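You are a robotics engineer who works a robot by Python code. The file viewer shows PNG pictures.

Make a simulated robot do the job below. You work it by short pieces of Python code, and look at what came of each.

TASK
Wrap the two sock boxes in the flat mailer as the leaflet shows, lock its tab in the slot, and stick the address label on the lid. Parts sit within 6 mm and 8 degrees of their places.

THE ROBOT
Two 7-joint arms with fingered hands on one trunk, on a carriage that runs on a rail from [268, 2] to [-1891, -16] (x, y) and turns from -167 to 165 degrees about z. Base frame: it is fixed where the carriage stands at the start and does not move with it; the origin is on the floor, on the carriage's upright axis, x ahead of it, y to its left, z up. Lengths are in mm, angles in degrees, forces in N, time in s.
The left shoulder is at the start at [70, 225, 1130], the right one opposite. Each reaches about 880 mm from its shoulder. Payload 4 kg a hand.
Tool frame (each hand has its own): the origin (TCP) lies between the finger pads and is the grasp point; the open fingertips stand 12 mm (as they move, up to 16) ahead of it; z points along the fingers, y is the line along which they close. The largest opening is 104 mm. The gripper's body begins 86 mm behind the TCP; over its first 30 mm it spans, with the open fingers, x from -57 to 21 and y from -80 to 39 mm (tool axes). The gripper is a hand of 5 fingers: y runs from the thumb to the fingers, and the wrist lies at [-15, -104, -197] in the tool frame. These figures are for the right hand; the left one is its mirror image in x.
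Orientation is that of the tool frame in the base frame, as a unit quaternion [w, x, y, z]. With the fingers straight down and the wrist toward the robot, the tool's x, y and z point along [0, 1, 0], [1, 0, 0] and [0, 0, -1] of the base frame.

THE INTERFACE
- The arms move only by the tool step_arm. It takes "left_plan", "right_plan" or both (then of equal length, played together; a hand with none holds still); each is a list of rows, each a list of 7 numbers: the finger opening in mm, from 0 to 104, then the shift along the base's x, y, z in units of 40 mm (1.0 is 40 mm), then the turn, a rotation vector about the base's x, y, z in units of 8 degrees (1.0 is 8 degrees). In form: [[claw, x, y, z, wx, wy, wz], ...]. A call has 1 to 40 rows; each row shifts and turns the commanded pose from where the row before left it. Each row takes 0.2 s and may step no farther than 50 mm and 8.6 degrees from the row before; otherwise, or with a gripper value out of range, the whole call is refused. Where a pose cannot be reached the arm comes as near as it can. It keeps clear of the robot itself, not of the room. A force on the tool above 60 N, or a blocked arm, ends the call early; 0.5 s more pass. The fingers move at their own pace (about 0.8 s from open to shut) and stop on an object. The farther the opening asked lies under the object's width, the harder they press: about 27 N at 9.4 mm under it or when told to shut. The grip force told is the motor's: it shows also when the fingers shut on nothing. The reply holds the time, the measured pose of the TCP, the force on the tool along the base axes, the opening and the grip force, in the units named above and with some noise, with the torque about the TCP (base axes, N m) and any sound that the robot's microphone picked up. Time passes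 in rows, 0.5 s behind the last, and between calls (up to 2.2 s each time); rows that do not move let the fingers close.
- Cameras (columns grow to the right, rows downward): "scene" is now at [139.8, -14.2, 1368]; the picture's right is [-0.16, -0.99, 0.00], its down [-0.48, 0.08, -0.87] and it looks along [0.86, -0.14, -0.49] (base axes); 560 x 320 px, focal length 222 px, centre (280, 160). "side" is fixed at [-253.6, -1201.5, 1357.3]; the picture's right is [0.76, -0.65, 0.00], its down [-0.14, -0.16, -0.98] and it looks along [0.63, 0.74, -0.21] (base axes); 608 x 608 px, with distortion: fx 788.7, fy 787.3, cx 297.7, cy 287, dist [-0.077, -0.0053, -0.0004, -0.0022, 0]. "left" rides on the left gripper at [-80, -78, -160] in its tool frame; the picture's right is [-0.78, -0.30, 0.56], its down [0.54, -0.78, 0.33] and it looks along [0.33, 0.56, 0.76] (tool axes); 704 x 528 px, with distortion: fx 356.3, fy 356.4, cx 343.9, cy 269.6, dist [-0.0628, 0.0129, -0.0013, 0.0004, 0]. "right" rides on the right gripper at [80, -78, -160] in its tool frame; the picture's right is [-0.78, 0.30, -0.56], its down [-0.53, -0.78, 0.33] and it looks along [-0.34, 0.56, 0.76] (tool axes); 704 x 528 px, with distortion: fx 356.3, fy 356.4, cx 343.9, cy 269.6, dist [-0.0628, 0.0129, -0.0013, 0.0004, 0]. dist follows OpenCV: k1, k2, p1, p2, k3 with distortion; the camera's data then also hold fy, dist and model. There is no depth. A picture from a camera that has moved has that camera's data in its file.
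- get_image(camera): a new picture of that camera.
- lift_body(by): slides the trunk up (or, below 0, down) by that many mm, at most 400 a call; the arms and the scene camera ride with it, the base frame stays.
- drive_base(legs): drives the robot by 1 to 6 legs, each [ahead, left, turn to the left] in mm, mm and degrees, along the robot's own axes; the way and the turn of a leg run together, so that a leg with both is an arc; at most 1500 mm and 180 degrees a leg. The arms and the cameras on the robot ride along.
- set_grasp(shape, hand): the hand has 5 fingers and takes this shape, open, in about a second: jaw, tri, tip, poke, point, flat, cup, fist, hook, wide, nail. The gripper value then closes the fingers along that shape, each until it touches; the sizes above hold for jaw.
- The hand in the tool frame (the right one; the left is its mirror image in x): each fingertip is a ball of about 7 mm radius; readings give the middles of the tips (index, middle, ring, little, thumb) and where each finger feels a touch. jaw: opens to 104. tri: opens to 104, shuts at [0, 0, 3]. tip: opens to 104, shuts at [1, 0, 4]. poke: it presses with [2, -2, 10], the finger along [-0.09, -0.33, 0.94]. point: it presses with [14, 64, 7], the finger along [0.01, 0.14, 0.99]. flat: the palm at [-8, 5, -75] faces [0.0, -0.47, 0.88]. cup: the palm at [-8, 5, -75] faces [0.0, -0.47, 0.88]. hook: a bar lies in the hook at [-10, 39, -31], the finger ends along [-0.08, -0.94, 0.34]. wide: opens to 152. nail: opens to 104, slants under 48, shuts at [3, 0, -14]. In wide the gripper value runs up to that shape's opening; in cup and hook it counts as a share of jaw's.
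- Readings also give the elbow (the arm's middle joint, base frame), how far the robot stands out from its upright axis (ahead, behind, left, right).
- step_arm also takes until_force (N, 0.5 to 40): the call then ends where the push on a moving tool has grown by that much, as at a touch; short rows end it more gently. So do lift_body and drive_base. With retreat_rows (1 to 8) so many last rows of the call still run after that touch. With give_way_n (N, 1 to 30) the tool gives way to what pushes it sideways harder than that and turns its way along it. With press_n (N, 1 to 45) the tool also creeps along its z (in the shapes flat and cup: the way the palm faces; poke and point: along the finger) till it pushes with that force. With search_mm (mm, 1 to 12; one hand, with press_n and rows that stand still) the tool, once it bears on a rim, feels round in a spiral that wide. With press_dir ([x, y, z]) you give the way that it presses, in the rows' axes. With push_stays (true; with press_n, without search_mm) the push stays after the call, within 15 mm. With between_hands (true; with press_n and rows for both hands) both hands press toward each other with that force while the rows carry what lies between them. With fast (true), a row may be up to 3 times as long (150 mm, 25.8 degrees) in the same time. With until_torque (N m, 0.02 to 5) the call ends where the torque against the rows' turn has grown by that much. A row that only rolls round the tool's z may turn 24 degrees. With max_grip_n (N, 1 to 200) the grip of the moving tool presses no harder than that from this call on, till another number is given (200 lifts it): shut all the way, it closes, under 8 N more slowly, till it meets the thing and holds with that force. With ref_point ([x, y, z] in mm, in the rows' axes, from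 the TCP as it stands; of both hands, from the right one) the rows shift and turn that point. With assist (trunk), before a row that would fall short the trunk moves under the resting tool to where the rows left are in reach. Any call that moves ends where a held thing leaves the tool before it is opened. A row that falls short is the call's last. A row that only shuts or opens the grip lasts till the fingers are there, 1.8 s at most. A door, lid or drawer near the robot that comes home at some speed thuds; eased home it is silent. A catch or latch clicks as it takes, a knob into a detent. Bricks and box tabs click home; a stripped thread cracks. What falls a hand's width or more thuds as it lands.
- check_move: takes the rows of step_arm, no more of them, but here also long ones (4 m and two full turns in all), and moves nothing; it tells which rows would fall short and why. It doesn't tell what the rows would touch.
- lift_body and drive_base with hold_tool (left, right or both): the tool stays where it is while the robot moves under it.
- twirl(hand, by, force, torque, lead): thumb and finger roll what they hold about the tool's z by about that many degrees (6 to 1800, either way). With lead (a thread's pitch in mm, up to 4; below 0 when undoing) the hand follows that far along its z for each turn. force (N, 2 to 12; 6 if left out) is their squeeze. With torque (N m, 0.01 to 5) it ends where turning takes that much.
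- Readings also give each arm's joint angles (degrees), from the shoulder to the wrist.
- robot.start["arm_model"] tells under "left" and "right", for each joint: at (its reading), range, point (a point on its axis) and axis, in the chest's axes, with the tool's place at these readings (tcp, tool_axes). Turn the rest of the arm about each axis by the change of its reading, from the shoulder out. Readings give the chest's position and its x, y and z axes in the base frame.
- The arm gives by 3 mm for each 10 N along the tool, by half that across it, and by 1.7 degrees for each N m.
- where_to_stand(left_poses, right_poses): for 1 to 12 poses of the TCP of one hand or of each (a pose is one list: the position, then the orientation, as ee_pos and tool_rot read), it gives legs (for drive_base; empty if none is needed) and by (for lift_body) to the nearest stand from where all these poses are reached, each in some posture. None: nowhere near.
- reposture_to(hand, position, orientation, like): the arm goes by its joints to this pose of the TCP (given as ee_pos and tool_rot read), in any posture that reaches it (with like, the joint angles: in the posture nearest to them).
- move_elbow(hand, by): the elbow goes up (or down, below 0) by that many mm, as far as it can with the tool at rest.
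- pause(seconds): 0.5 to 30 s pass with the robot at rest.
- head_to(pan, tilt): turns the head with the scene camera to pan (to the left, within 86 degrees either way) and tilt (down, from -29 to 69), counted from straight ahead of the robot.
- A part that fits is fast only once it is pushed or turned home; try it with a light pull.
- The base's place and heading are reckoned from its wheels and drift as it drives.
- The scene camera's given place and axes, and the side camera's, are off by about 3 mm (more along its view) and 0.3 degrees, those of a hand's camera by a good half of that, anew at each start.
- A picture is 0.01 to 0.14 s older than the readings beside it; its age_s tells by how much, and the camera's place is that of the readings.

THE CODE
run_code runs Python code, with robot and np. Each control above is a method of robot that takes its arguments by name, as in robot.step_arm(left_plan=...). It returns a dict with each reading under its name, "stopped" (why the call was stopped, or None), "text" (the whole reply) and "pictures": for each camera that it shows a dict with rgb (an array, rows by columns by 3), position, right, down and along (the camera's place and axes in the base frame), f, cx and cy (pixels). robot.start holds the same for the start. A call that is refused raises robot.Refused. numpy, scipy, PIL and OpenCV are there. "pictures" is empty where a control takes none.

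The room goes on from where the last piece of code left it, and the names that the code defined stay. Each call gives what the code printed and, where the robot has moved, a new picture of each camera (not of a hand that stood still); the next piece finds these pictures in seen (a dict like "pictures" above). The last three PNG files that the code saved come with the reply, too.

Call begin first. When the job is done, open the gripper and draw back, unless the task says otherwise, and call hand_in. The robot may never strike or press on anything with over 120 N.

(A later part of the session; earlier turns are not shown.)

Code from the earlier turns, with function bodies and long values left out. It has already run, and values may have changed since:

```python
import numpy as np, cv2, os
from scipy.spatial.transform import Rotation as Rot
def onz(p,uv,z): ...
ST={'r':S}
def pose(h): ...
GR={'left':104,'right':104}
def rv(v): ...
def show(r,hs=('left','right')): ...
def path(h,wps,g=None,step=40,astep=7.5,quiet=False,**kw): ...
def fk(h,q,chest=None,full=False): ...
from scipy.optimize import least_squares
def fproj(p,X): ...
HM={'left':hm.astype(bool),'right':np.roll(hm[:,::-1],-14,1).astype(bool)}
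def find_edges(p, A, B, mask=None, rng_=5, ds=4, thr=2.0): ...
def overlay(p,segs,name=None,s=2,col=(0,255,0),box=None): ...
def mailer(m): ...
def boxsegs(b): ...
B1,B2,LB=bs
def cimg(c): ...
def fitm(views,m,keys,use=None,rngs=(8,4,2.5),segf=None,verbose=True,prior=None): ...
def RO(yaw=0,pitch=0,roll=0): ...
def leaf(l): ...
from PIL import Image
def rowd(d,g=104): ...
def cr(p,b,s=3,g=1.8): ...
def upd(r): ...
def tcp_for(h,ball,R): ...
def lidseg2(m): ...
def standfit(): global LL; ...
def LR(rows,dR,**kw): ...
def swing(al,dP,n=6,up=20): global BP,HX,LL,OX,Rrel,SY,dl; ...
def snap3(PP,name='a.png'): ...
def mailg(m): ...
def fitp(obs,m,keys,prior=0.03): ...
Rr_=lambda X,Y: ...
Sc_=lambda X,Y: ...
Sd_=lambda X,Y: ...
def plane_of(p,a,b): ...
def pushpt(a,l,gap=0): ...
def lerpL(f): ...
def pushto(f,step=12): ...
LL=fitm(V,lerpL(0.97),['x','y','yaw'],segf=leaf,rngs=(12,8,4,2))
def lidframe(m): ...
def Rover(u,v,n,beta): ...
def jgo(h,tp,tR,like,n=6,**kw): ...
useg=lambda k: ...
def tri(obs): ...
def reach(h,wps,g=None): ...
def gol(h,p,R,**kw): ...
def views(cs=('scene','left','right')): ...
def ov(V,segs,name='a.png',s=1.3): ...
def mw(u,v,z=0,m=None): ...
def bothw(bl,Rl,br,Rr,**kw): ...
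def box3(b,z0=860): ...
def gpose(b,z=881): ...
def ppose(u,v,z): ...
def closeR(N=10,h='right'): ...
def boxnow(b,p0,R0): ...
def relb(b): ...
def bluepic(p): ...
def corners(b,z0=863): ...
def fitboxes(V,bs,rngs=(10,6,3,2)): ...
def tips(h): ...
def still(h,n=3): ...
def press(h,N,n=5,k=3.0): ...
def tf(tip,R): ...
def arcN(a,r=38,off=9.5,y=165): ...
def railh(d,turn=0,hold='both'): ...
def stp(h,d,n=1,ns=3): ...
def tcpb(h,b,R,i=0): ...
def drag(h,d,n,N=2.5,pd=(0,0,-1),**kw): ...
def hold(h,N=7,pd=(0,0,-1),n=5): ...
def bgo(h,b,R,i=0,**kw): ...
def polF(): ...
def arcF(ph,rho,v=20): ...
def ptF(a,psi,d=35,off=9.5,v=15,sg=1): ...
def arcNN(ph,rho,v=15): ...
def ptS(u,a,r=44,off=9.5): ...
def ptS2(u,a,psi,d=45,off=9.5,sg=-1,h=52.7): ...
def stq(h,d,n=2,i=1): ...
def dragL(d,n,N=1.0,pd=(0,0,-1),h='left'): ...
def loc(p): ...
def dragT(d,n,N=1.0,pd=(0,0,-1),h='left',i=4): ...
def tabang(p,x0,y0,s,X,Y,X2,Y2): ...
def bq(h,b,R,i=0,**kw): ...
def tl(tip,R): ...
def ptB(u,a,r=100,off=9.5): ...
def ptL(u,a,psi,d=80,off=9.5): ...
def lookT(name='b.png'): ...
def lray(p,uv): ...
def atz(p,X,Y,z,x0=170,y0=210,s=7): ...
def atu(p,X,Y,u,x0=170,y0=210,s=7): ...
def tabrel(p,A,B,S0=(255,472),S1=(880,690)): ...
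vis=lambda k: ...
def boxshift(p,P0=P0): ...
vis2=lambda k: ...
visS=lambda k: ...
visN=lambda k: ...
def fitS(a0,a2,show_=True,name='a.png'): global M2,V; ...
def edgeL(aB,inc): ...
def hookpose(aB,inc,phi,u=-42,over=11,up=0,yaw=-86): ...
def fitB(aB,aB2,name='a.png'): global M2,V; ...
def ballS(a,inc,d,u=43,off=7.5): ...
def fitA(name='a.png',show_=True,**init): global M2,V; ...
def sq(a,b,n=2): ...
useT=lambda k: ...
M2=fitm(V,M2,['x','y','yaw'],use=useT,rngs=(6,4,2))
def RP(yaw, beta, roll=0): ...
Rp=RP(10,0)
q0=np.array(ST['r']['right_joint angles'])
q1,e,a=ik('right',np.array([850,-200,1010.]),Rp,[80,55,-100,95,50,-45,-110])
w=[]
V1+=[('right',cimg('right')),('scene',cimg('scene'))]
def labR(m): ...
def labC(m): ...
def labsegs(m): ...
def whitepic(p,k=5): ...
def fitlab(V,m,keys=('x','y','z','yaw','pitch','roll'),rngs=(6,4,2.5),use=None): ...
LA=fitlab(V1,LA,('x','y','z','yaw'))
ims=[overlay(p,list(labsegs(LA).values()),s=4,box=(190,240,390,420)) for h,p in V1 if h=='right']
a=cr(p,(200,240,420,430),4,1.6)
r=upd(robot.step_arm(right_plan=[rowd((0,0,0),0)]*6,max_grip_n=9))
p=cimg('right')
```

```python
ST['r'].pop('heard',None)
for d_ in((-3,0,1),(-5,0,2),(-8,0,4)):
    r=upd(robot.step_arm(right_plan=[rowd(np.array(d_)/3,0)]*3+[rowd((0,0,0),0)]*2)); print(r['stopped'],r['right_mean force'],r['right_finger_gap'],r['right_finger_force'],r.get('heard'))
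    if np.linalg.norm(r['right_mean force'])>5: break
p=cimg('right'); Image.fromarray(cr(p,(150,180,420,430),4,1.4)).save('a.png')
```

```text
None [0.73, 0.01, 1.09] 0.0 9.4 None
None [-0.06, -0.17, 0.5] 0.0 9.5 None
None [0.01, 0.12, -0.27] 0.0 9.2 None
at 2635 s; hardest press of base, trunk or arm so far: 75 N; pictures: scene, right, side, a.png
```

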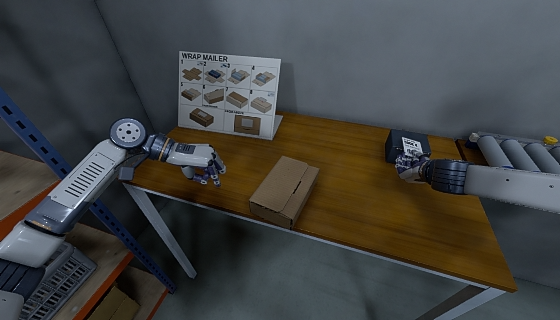

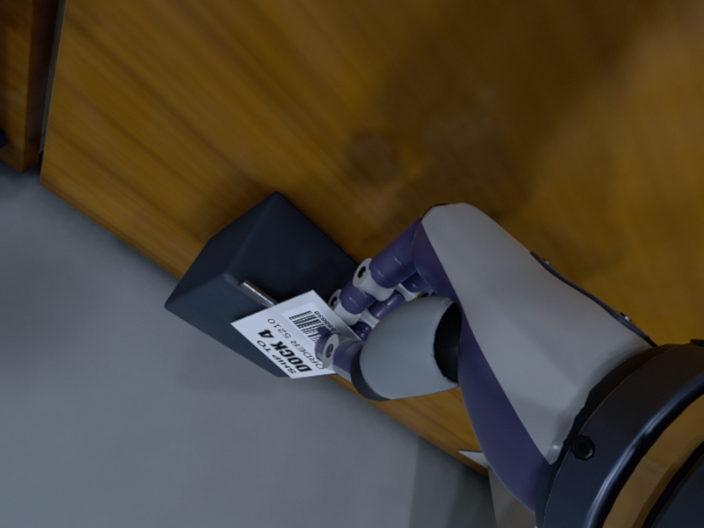

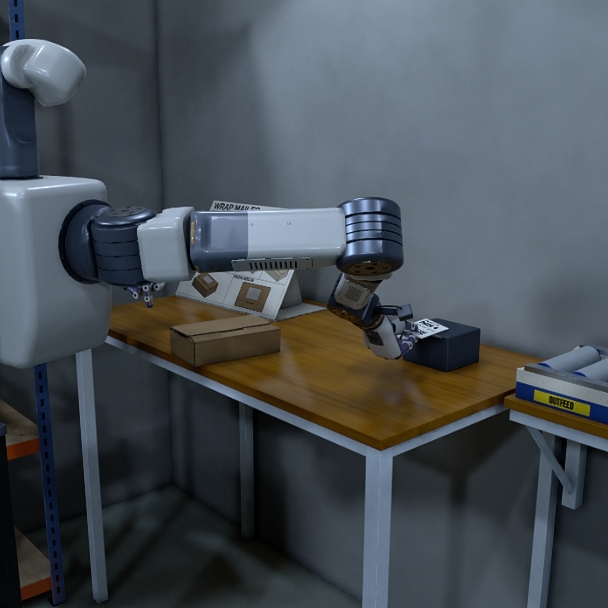

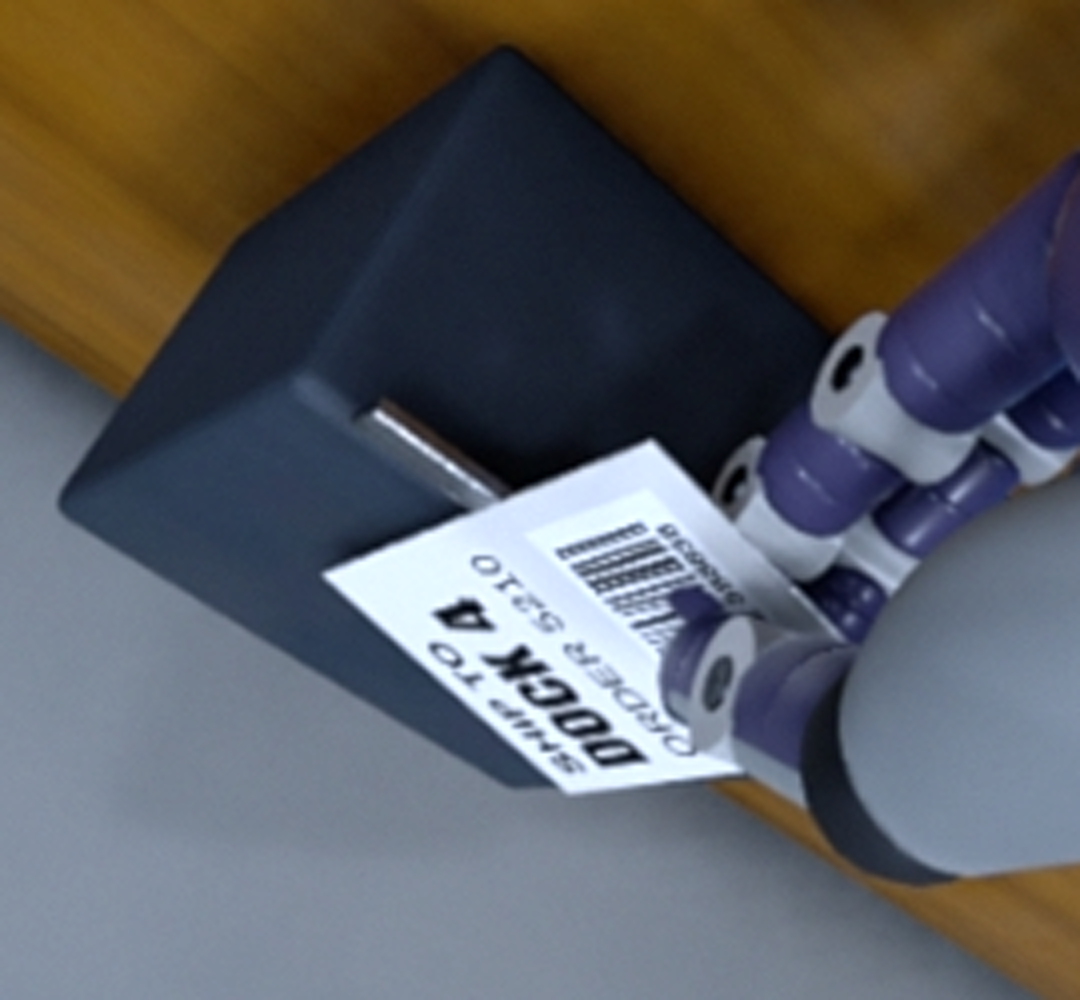

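```python
p0,R0=pose('right')
w=[(p0+np.array([-25,0,35]),R0),(np.array([800,-40,990.]),RP(8,12))]
if reach('right',w): r=path('right',w,step=20,astep=4)
print(ST['r']['right_joint angles'],ST['r']['right_elbow'])
def lab_from_tool(T):  # T=(pos in tool, R in tool) -> dict
    p_,R_=pose('right'); O=p_+R_@T[0]; e=Rot.from_matrix(R_@T[1]).as_euler('ZYX',degrees=True)
    return dict(x=O[0],y=O[1],z=O[2],yaw=e[0],pitch=e[1],roll=e[2],l=90.6,w=60.6)
def lab_to_tool(m):
    p_,R_=pose('right'); return (R_.T@(np.array([m['x'],m['y'],m['z']])-p_),R_.T@labR(m))
T0=(Rp.T@np.array([967-931.4,0.5,3.0]),Rp.T)
V=views(); d=dict(V); LH=lab_from_tool(T0)
ov(V,list(labsegs(LH).values()))
```

```text
t=2638.1 stopped=None
  right p=[798.8, -39.9, 990.7] q=[-0.474, 0.588, -0.51, 0.412] F=[-0.1, -0.4, -0.9] T=[0.02, 0.03, 0.05] gap=0.0 gf=9.5
  right_touch: [[7.1, -1.2, 4.3], [-11.1, -2.6, 2.8], [-26.1, -4.5, -1.0], None, [0.0, -1.8, 2.7]]
[102.3, 45.4, -114.4, 117.8, 47.2, -68.8, -87.1] [587.7, -350.6, 1229.6]
at 2638 s; hardest press of base, trunk or arm so far: 75 N; pictures: scene, right, side, a.png
```

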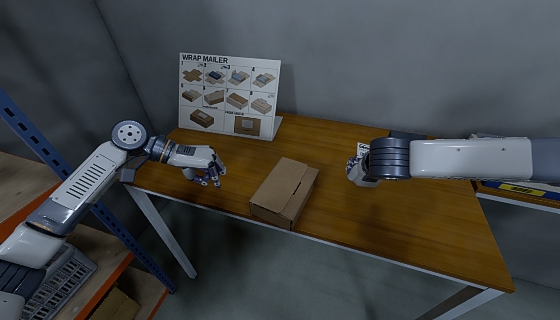

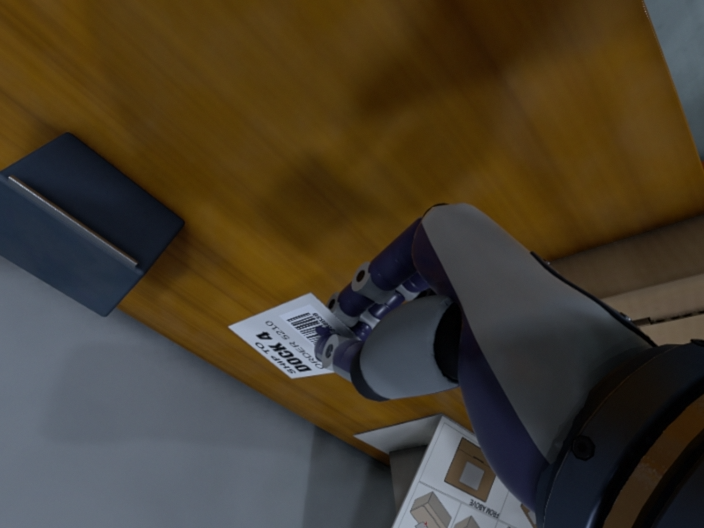

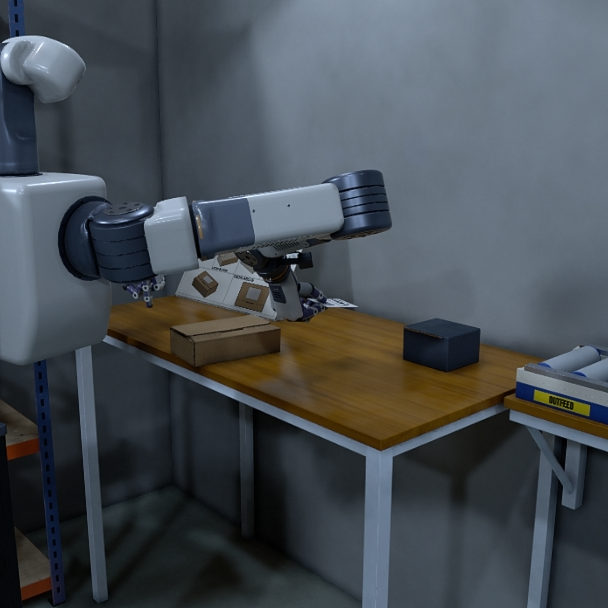

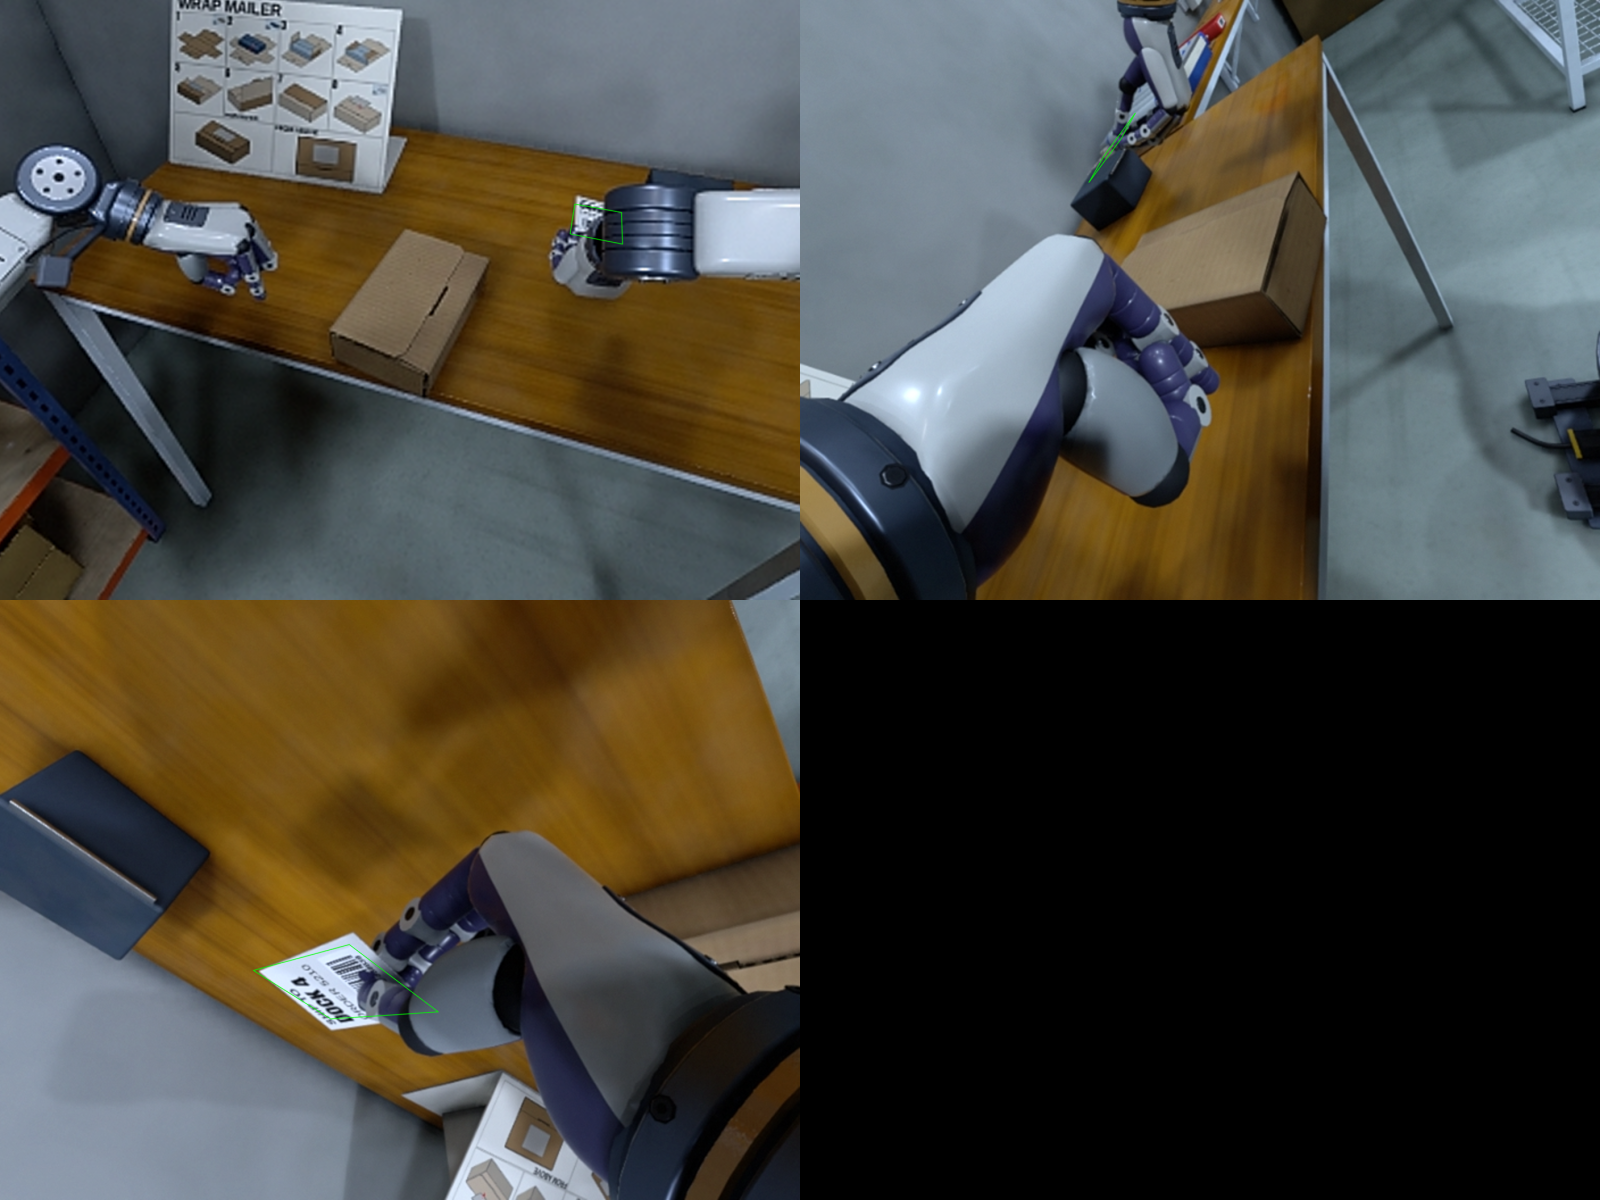

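```python
def labsegs_p(m):
    c=labC(m); return {0:(c[0],c[1]),1:(c[1],c[2]),2:(c[2],c[2]+0.22*(c[3]-c[2])),3:(c[0]+0.4*(c[3]-c[0]),c[0])}
def fit_inhand(p,m,corners=None,rngs=(4,2.5,2),extra=()):
    keys=['x','y','z','yaw','pitch','roll']; m=dict(m)
    p_,R_=pose('right'); pin=p_+R_@np.array([0,-2.6,3.0])
    def pinres(mm): return [2.0*((pin-np.array([mm['x'],mm['y'],mm['z']]))@labR(mm)[:,2])]
    if corners is not None:
        x0=np.array([m[k] for k in keys])
        s=least_squares(lambda x:np.r_[(fproj(p,np.array(labC({**m,**dict(zip(keys,x))}))[:3])-corners).ravel(),pinres({**m,**dict(zip(keys,x))}),(x-x0)*0.03],x0); m.update(zip(keys,s.x))
    for rg in rngs:
        obs=[]
        for q,sf in [(p,labsegs_p)]+list(extra):
            wq=whitepic(q)
            for k,(A,B) in sf(m).items():
                t,uv,nn=find_edges(wq,A,B,None,rg,ds=3,thr=8)
                if len(t): obs.append((q,sf,k,t,uv,nn))
        x0=np.array([m[k] for k in keys])
        def res(x):
            mm={**m,**dict(zip(keys,x))}; out=[]
            for q,sf,k,t,uv,nn in obs:
                A,B=sf(mm)[k]; out.append(((fproj(q,A+t[:,None]*(B-A))-uv)*nn).sum(1))
            return np.concatenate(out+[pinres(mm),(x-x0)*0.02])
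        s=least_squares(res,x0,loss='cauchy',f_scale=0.8); m.update(zip(keys,map(float,s.x)))
    T=lab_to_tool(m); print({k:round(m[k],1) for k in keys},'n',len(s.fun),'med',np.median(abs(s.fun)).round(2),'tool',T[0].round(1),Rot.from_matrix(Rp@T[1]).as_euler('ZYX',degrees=True).round(1),'pin',pinres(m))
    return m
LH=fit_inhand(d['right'],LH,np.array([[292,378],[229,327],[311,292]]))
T1=lab_to_tool(LH)
RL=RO(-72,33)
w=[(tcp_for('left',mw(30,125,120),RL),RL)]
if reach('left',w): path('left',w,step=20,quiet=True)
print(ST['r']['left_joint angles'],ST['r']['left_elbow'])
V=views(); ov(V,list(labsegs(LH).values()))
Image.fromarray(overlay(dict(V)['right'],list(labsegs(LH).values()),s=5,box=(210,270,400,400))).save('b.png')
```

```text
{'x': 832.1, 'y': -40.2, 'z': 987.6, 'yaw': 0.1, 'pitch': 9.1, 'roll': 5.6} n 65 med 0.04 tool [ 5.  -3.9 32.9] [ 2.1 -3.   7.4] pin [np.float64(0.21372135821732255)]
[56.7, 24.7, -31.5, 58.3, 107.6, -82.3, -72.0] [394.1, 438.6, 1027.0]
at 2640 s; hardest press of base, trunk or arm so far: 75 N; pictures: scene, left, side, a.png, b.png
```

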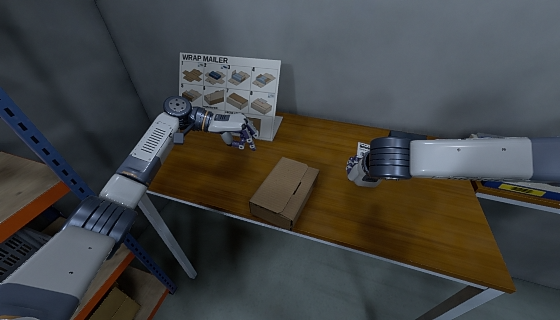

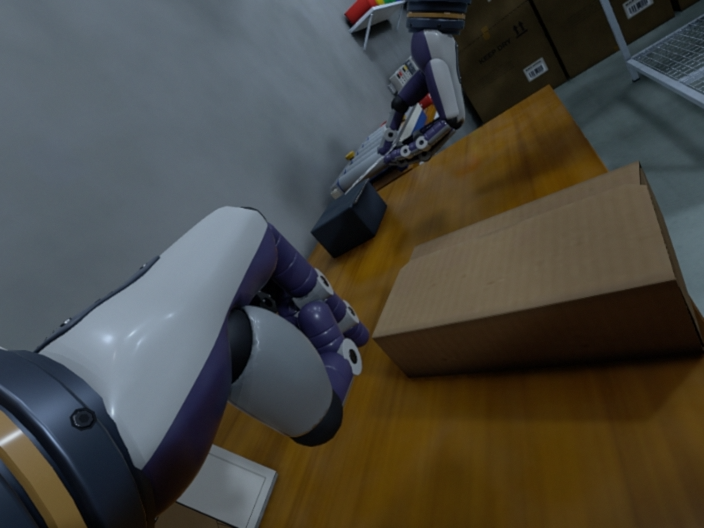

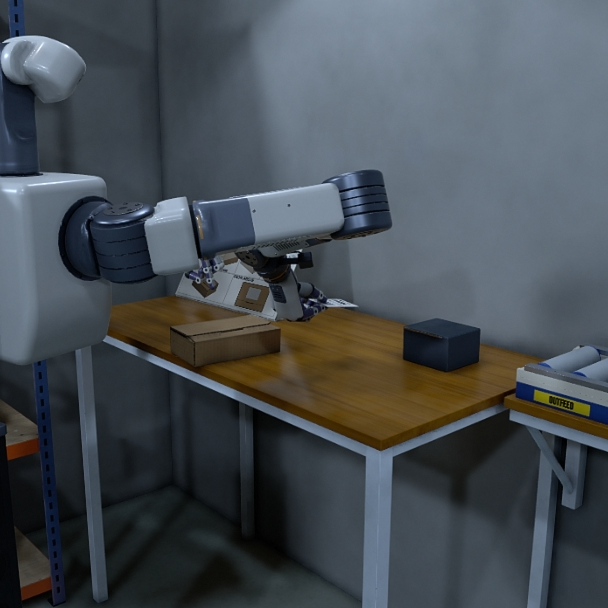

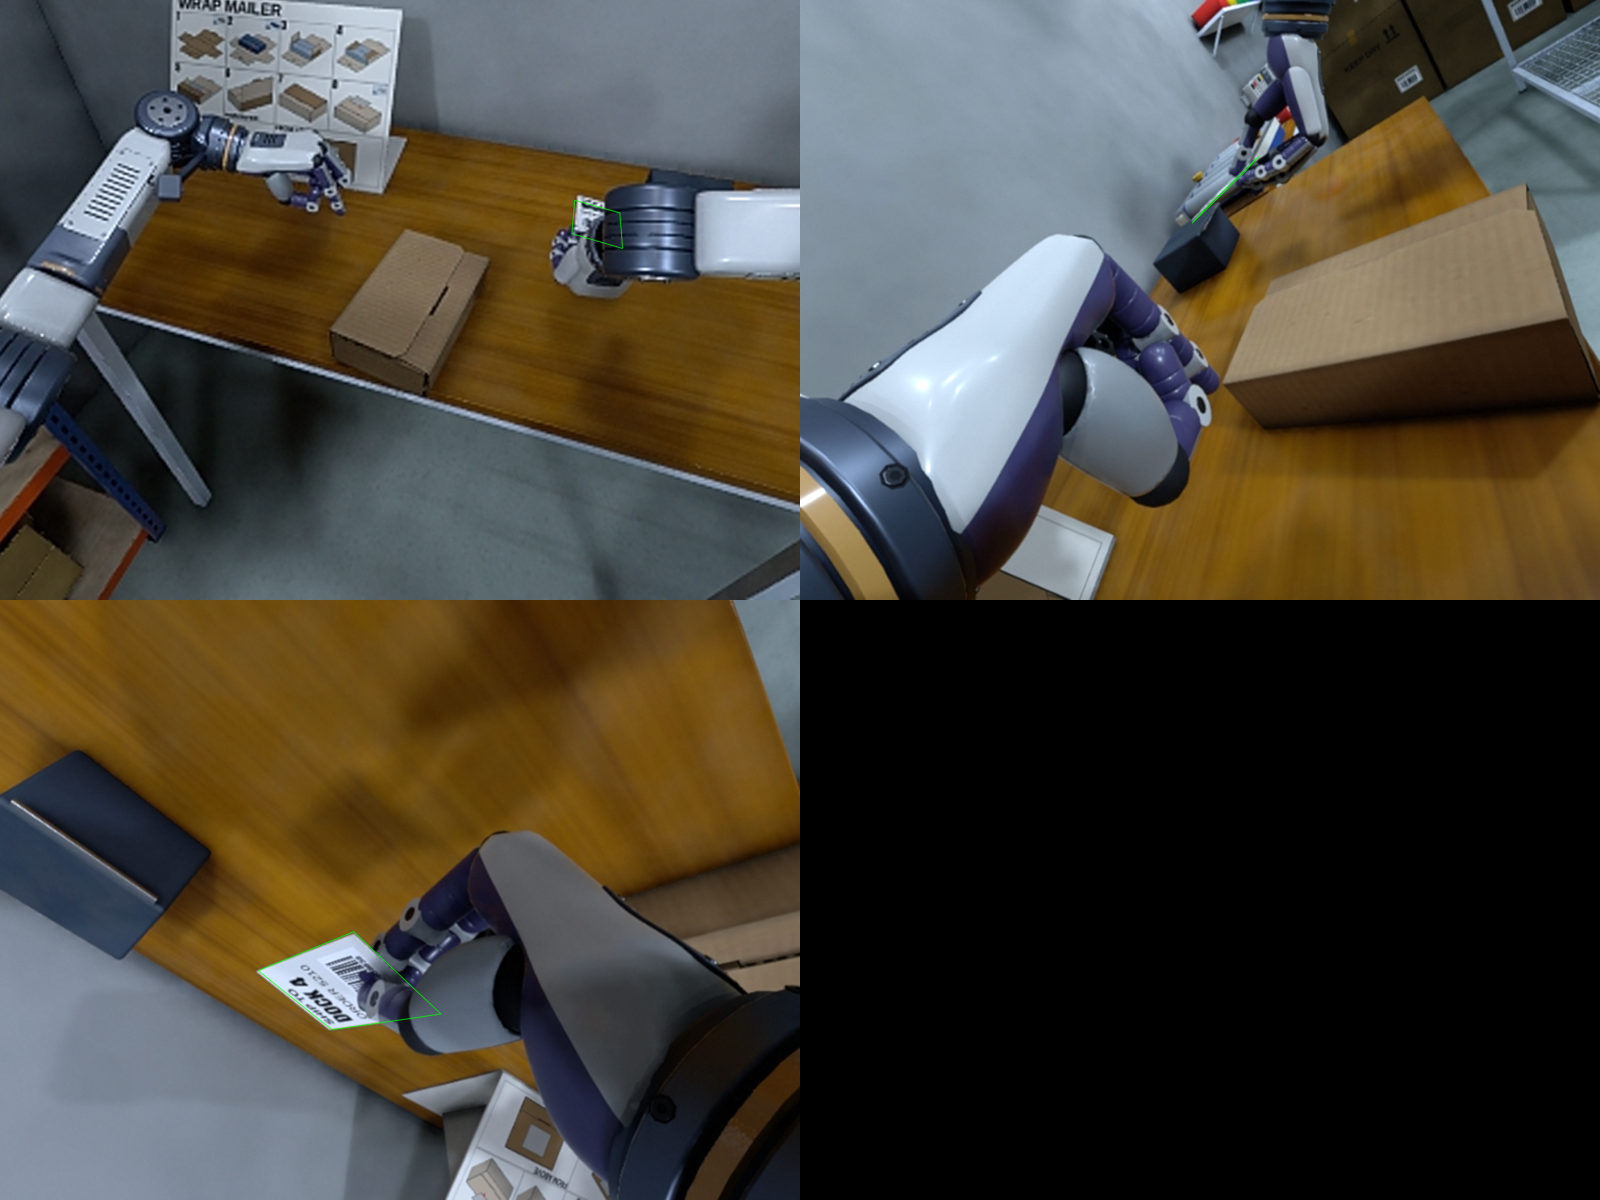

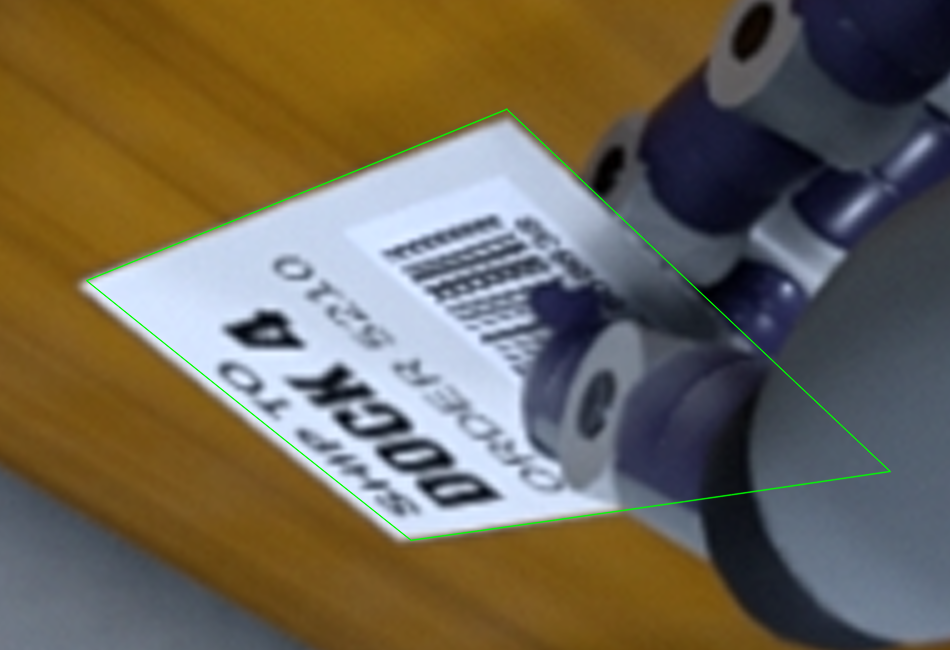

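```python
useP=lambda k:k in('Bdf','Bdn','Bef','Ben','Bc1','Bc0','Sc1','Swn','Bwn','Bwf')
M2=fitm([v for v in V if v[0]!='right'],{**M2,'aN':89,'aF':90},['x','y','yaw','aB','aB2'],use=useP,rngs=(5,3,2)); M=dict(M2); U=rv([0,0,M['yaw']])[:,0]; dv=rv([0,0,M['yaw']])[:,1]
def lidc(m=None):
    s=mailer(m or M); a=(s['Bc1'][0]+s['Bc1'][1])/2; b=(s['Bef'][1]+s['Ben'][1])/2; return (a+b)/2
print(loc(lidc()))
def handfor(T,th,h,du=0,dvv=0):
    Rl=rv([0,0,M['yaw']])@rv([-1.8,0,0])@rv([0,th,0]); E=lidc()+U*(45.3+du)+dv*dvv+np.array([0,0,h]); O=E-Rl[:,0]*45.3
    R_=Rl@T[1].T; return O-R_@T[0],R_
LH=fit_inhand(cimg('right'),lab_from_tool(T1)); T1=lab_to_tool(LH)
tp,R_=handfor(T1,28,22)
w=[(tp+np.array([30,-90,40]),R_),(tp+np.array([0,0,30]),R_),(tp,R_)]
if reach('right',w): r=path('right',w,step=25,astep=5)
print(ST['r']['right_joint angles'],ST['r']['right_elbow'],[loc(t) for t in tips('right')])
V=views(); d=dict(V)
LH=fit_inhand(d['right'],lab_from_tool(T1),rngs=(7,4,2.5,2)); T1=lab_to_tool(LH); print([loc(c) for c in labC(LH)])
ov(V,list(labsegs(LH).values())+[v for k,v in mailer(M).items() if useP(k)])
```

```text
{'x': 701.9, 'y': 165.2, 'yaw': -8.6, 'aB': 93.2, 'aB2': 85.4} n 321 med 0.53
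[-0.  12.4 59.1]
{'x': 832.5, 'y': -40.6, 'z': 988.2, 'yaw': -1.0, 'pitch': 8.7, 'roll': 4.7} n 65 med 0.01 tool [ 5.3 -4.2 33. ] [ 1.  -3.3  6.7] pin [np.float64(0.15260024417001947)]
t=2643.4 stopped=None
  right p=[679.9, 182.9, 976.5] q=[-0.334, 0.639, -0.6, 0.347] F=[-0.1, 0.5, -0.4] T=[0.0, 0.01, 0.0] gap=0.0 gf=9.5
  right_touch: [[8.1, -1.7, 4.3], [-11.2, -2.9, 3.6], [-26.9, -4.6, -0.1], None, [0.2, -2.7, 2.7]]
[100.1, 3.3, -104.0, 91.6, 80.0, -83.0, -77.7] [611.0, -107.4, 1241.5] [array([-21.9,   7.9, 110.7]), array([-24.3,  25.7, 111.6]), array([-30.6,  40.2, 114.6]), array([-43.6,  53.2, 119.7]), array([-17.7,  16. , 121.2])]
{'x': 710.2, 'y': 177.4, 'z': 962.7, 'yaw': -9.6, 'pitch': 28.1, 'roll': -1.5} n 65 med 0.0 tool [ 6.1 -4.3 33. ] [ 0.7 -3.5  6.8] pin [np.float64(0.06963713010779118)]
[array([46.6, 42.9, 80.7]), array([ 46.3, -17.7,  82.1]), array([-33.7, -16.3, 124.7]), array([-33.4,  44.3, 123.3])]
at 2643 s; hardest press of base, trunk or arm so far: 75 N; pictures: scene, right, side, a.png
```

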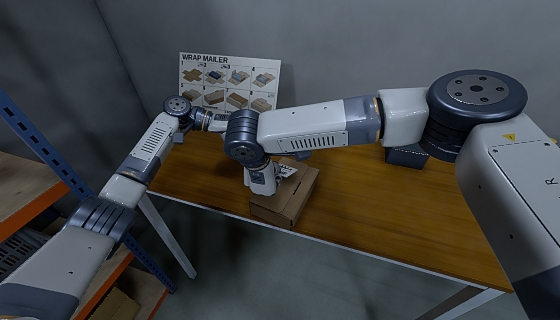

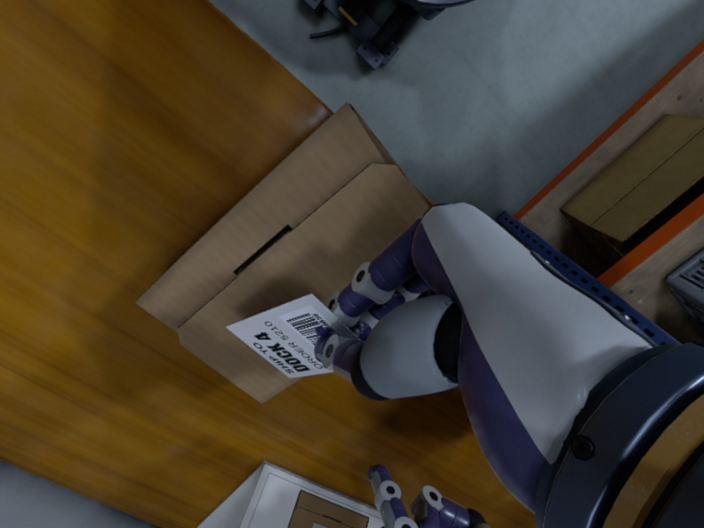

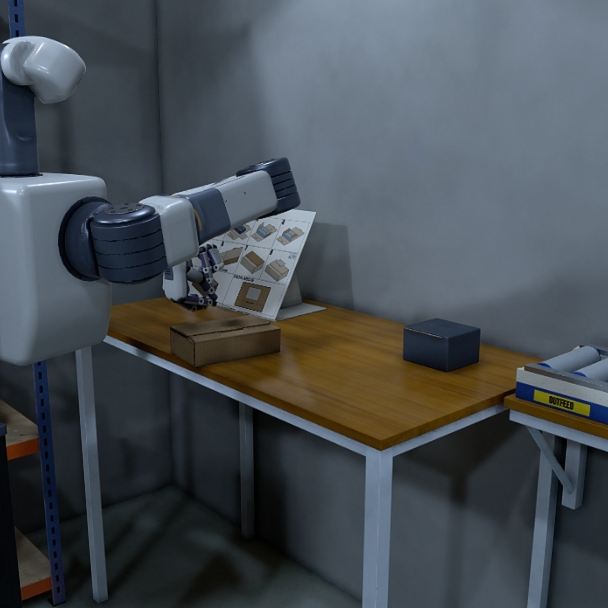

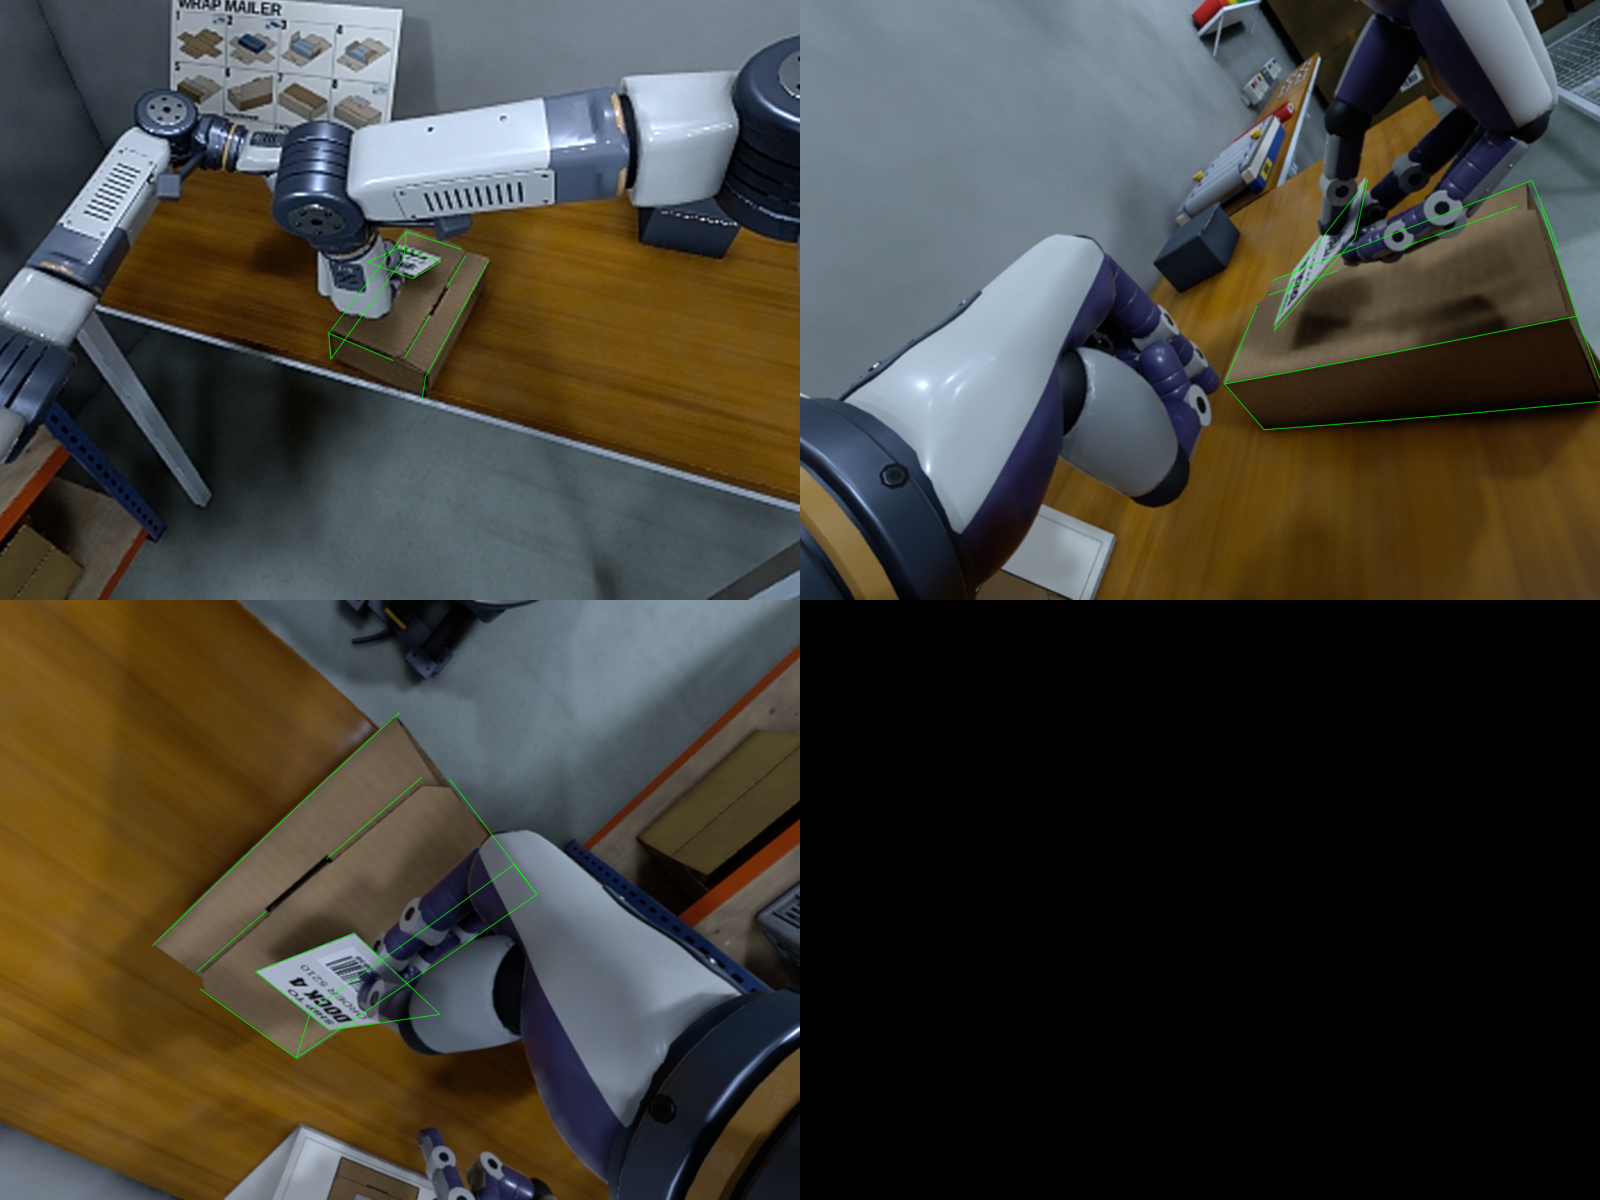

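```python
H=cv2.getPerspectiveTransform(np.float32([[315,37],[362,99],[322,146],[279,85]]),np.float32([[-102.6,64.5],[102.6,64.5],[102.6,-64.5],[-102.6,-64.5]]))
print(cv2.perspectiveTransform(np.float32([[[321,60],[341,87],[323,109],[304,82]]]),H)[0].round(1))
def lidsegs(m):
    R=labR(m);O=np.array([m['x'],m['y'],m['z']]); P=lambda a,b:O+R@np.array([a,b,0]); l,w=m['l']/2,m['w']/2; c=m['c']
    return {'back':(P(-l,w),P(l,w)),'far':(P(l,w),P(l,-w+c)),'near':(P(-l,w),P(-l,-w+c)),'ff':(P(l-c,-w),P(30,-w)),'fn':(P(-l+c,-w),P(-30,-w)),'cf':(P(l,-w+c),P(l-c,-w)),'cn':(P(-l,-w+c),P(-l+c,-w))}
c_=lidc(); LI=dict(x=c_[0],y=c_[1],z=c_[2],yaw=M['yaw'],pitch=0,roll=-1.5,l=205.3,w=96,c=8)
LI=fitm(V,LI,['x','y','z','yaw','w','c','l'],segf=lidsegs,rngs=(6,4,2.5,2))
LIr=fitm([v for v in V if v[0]=='right'],LI,['x','y','yaw'],segf=lidsegs,rngs=(3,2))
LIl=fitm([v for v in V if v[0]=='left'],LI,['x','y','yaw'],segf=lidsegs,rngs=(3,2))
print(loc([LI['x'],LI['y'],LI['z']]))
sg=list(lidsegs(LI).values())+list(labsegs(LH).values())
Image.fromarray(overlay(d['right'],sg,s=4,box=(120,90,450,420))).save('a.png'); Image.fromarray(overlay(d['left'],sg,s=4,box=(350,120,704,390))).save('b.png')
```

```text
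[[-49.4  45.2]
 [ 39.9  44.8]
 [ 39.9 -14.5]
 [-49.3 -13.5]]
{'x': 704.4, 'y': 179.6, 'z': 920.7, 'yaw': -8.6, 'w': 94.9, 'c': 12.6, 'l': 206.3} n 207 med 0.27
{'x': 701.9, 'y': 179.9, 'yaw': -8.7} n 61 med 0.21
{'x': 704.4, 'y': 179.5, 'yaw': -8.5} n 89 med 0.2
[ 0.4 14.6 60.7]
at 2643 s; hardest press of base, trunk or arm so far: 75 N; pictures: a.png, b.png
```

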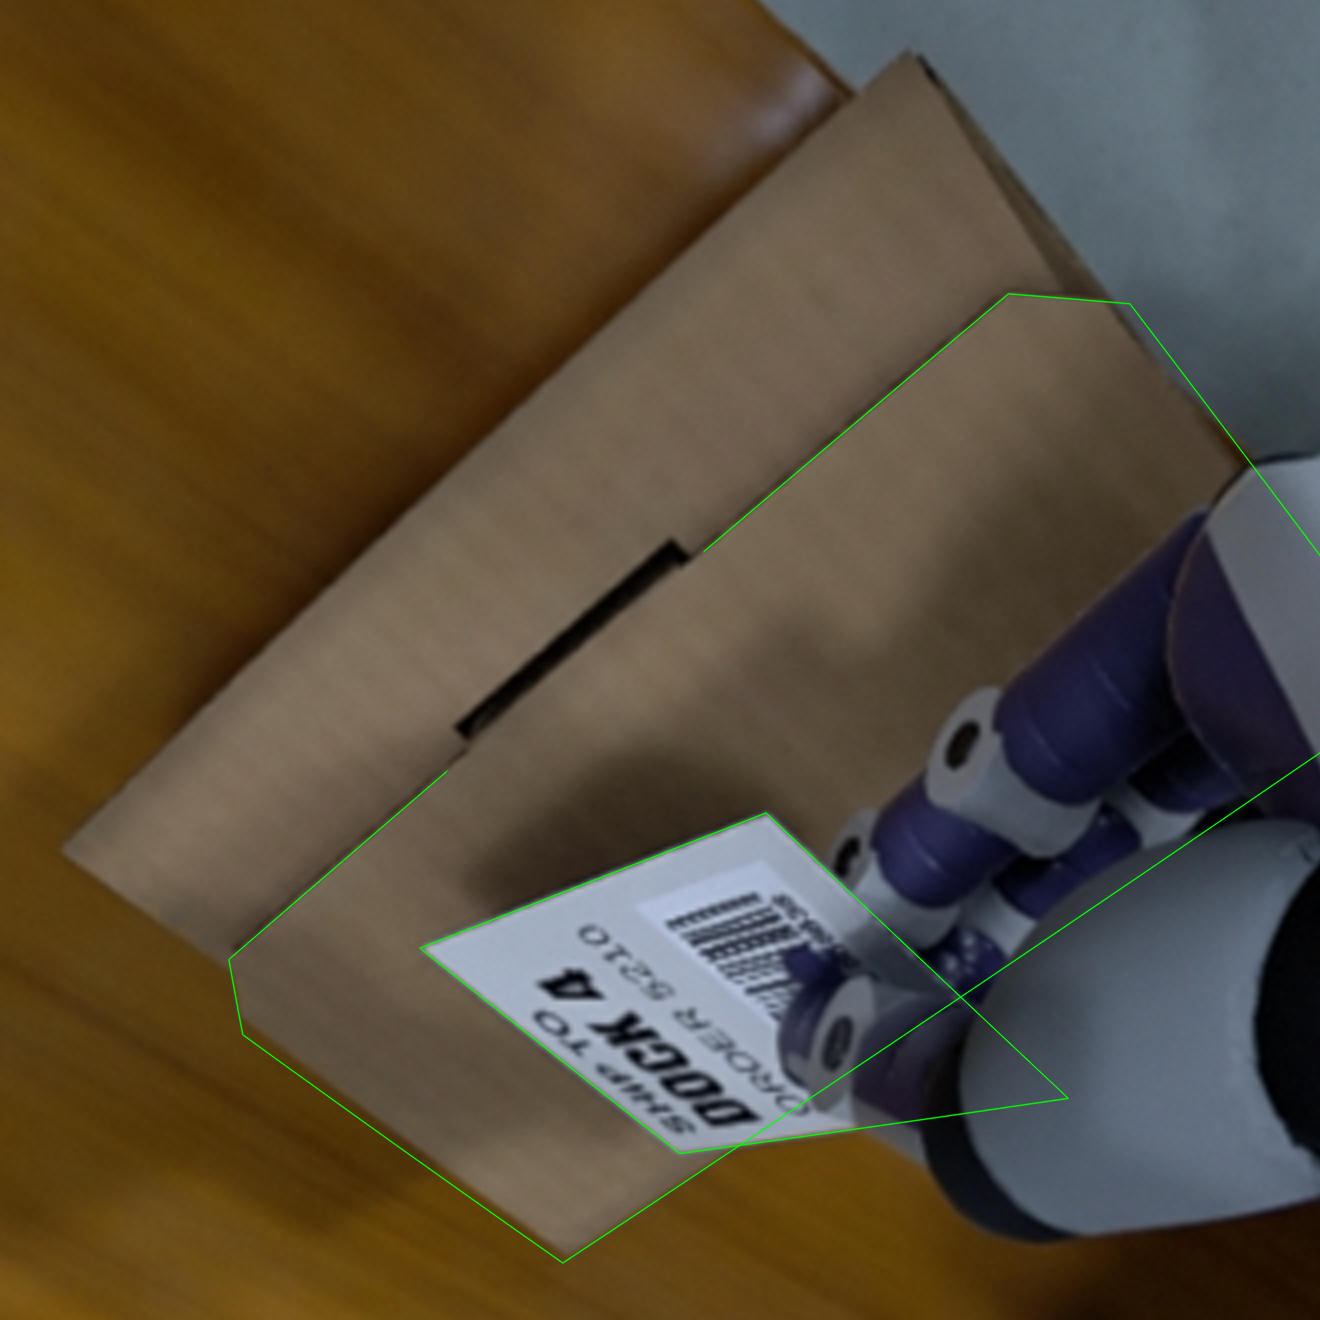

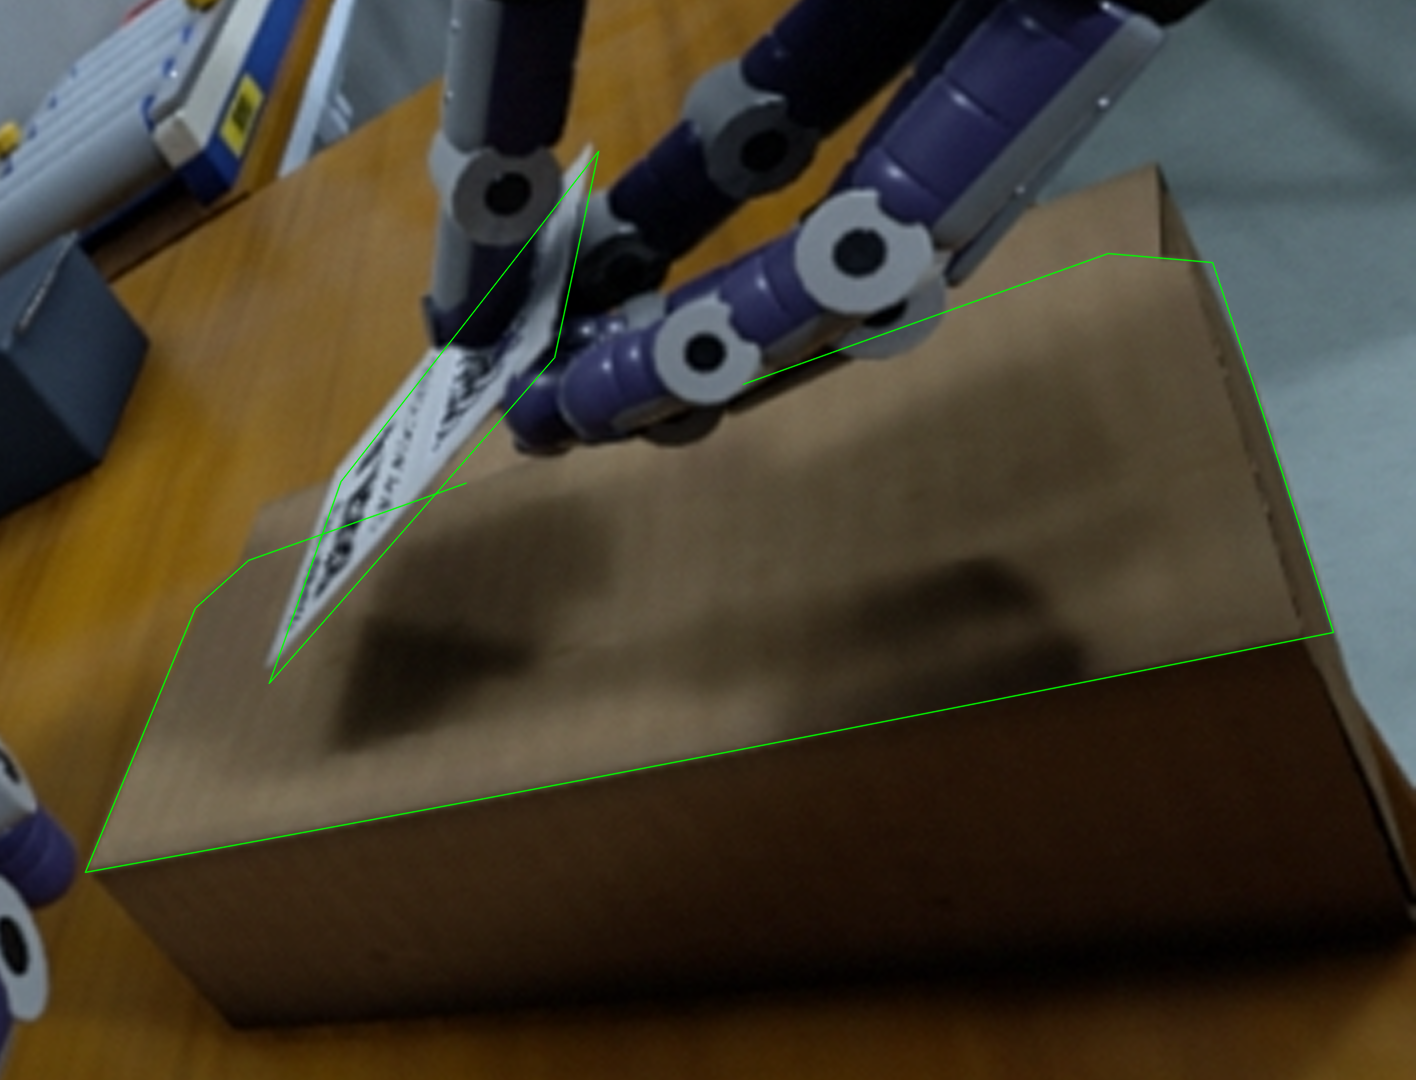

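```python
def allpics():
    out=[]
    def rec(n,v,dep):
        if isinstance(v,dict) and 'rgb' in v and 'position' in v: out.append((n,v))
        elif dep<3 and isinstance(v,dict) and len(v)<40: [rec(n+'.'+str(k),x,dep+1) for k,x in v.items()]
        elif dep<3 and isinstance(v,(list,tuple)) and len(v)<40: [rec(n+'.'+str(k),x,dep+1) for k,x in enumerate(v)]
    for k,v in list(globals().items()):
        if not k.startswith('_'): rec(k,v,0)
    return out
def leafpt(l,a,b):
    c=leaf(l); O=c[0][0]; e=(c[0][1]-O)/l['w']; s=(c[3][0]-O)/l['h']; return O+np.multiply.outer(a,e)+np.multiply.outer(b,s)
cand=[]
for n,p in allpics():
    X=leafpt(LL,np.array([60.,190,190,60]),np.array([15.,15,100,100])); uv=fproj(p,X); H_,W_=p['rgb'].shape[:2]
    if (uv>5).all() and (uv[:,0]<W_-5).all() and (uv[:,1]<H_-5).all(): cand.append((round(cv2.contourArea(uv.astype('f4'))),n,p))
cand.sort(key=lambda t:-t[0]); print([(a,n) for a,n,p in cand[:14]])
def rect(p,l,a0=0,a1=240,b0=-10,b1=130,s=2.5):
    A,B=np.meshgrid(np.arange(a1,a0,-1/s),np.arange(b1,b0,-1/s)); uv=fproj(p,leafpt(l,A.ravel(),B.ravel())).reshape(*A.shape,2).astype('f4')
    return cv2.remap(np.clip(p['rgb']*1.5,0,255).astype('u1'),uv[...,0],uv[...,1],cv2.INTER_CUBIC)
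ims=[rect(p,LL) for a,n,p in cand[:9]]
while len(ims)<9: ims.append(ims[0]*0)
Image.fromarray(np.vstack([np.hstack(ims[i:i+3]) for i in(0,3,6)])).save('a.png')
LI2=fitm(V,{**LI,'l':201.5,'x':LI['x']+1},['x','y','z','yaw','w','c','l'],segf=lidsegs,rngs=(3,2.5,2))
```

```text
[(27070, 'PL'), (27070, 'V3.2.1'), (25766, 'w4'), (23695, 'w1'), (23554, 'w3'), (23553, 'w2'), (15753, 'V0.4.1'), (15687, 'pb'), (14187, 'V3.0.1'), (13011, 'V0.0.1'), (12956, 'm1'), (12956, 'VIEWS.1.1'), (12923, 'v1'), (12905, 'A.0.1')]
{'x': 704.7, 'y': 179.5, 'z': 920.7, 'yaw': -8.7, 'w': 94.9, 'c': 9.4, 'l': 200.8} n 222 med 0.26
at 2643 s; hardest press of base, trunk or arm so far: 75 N; pictures: a.png
```

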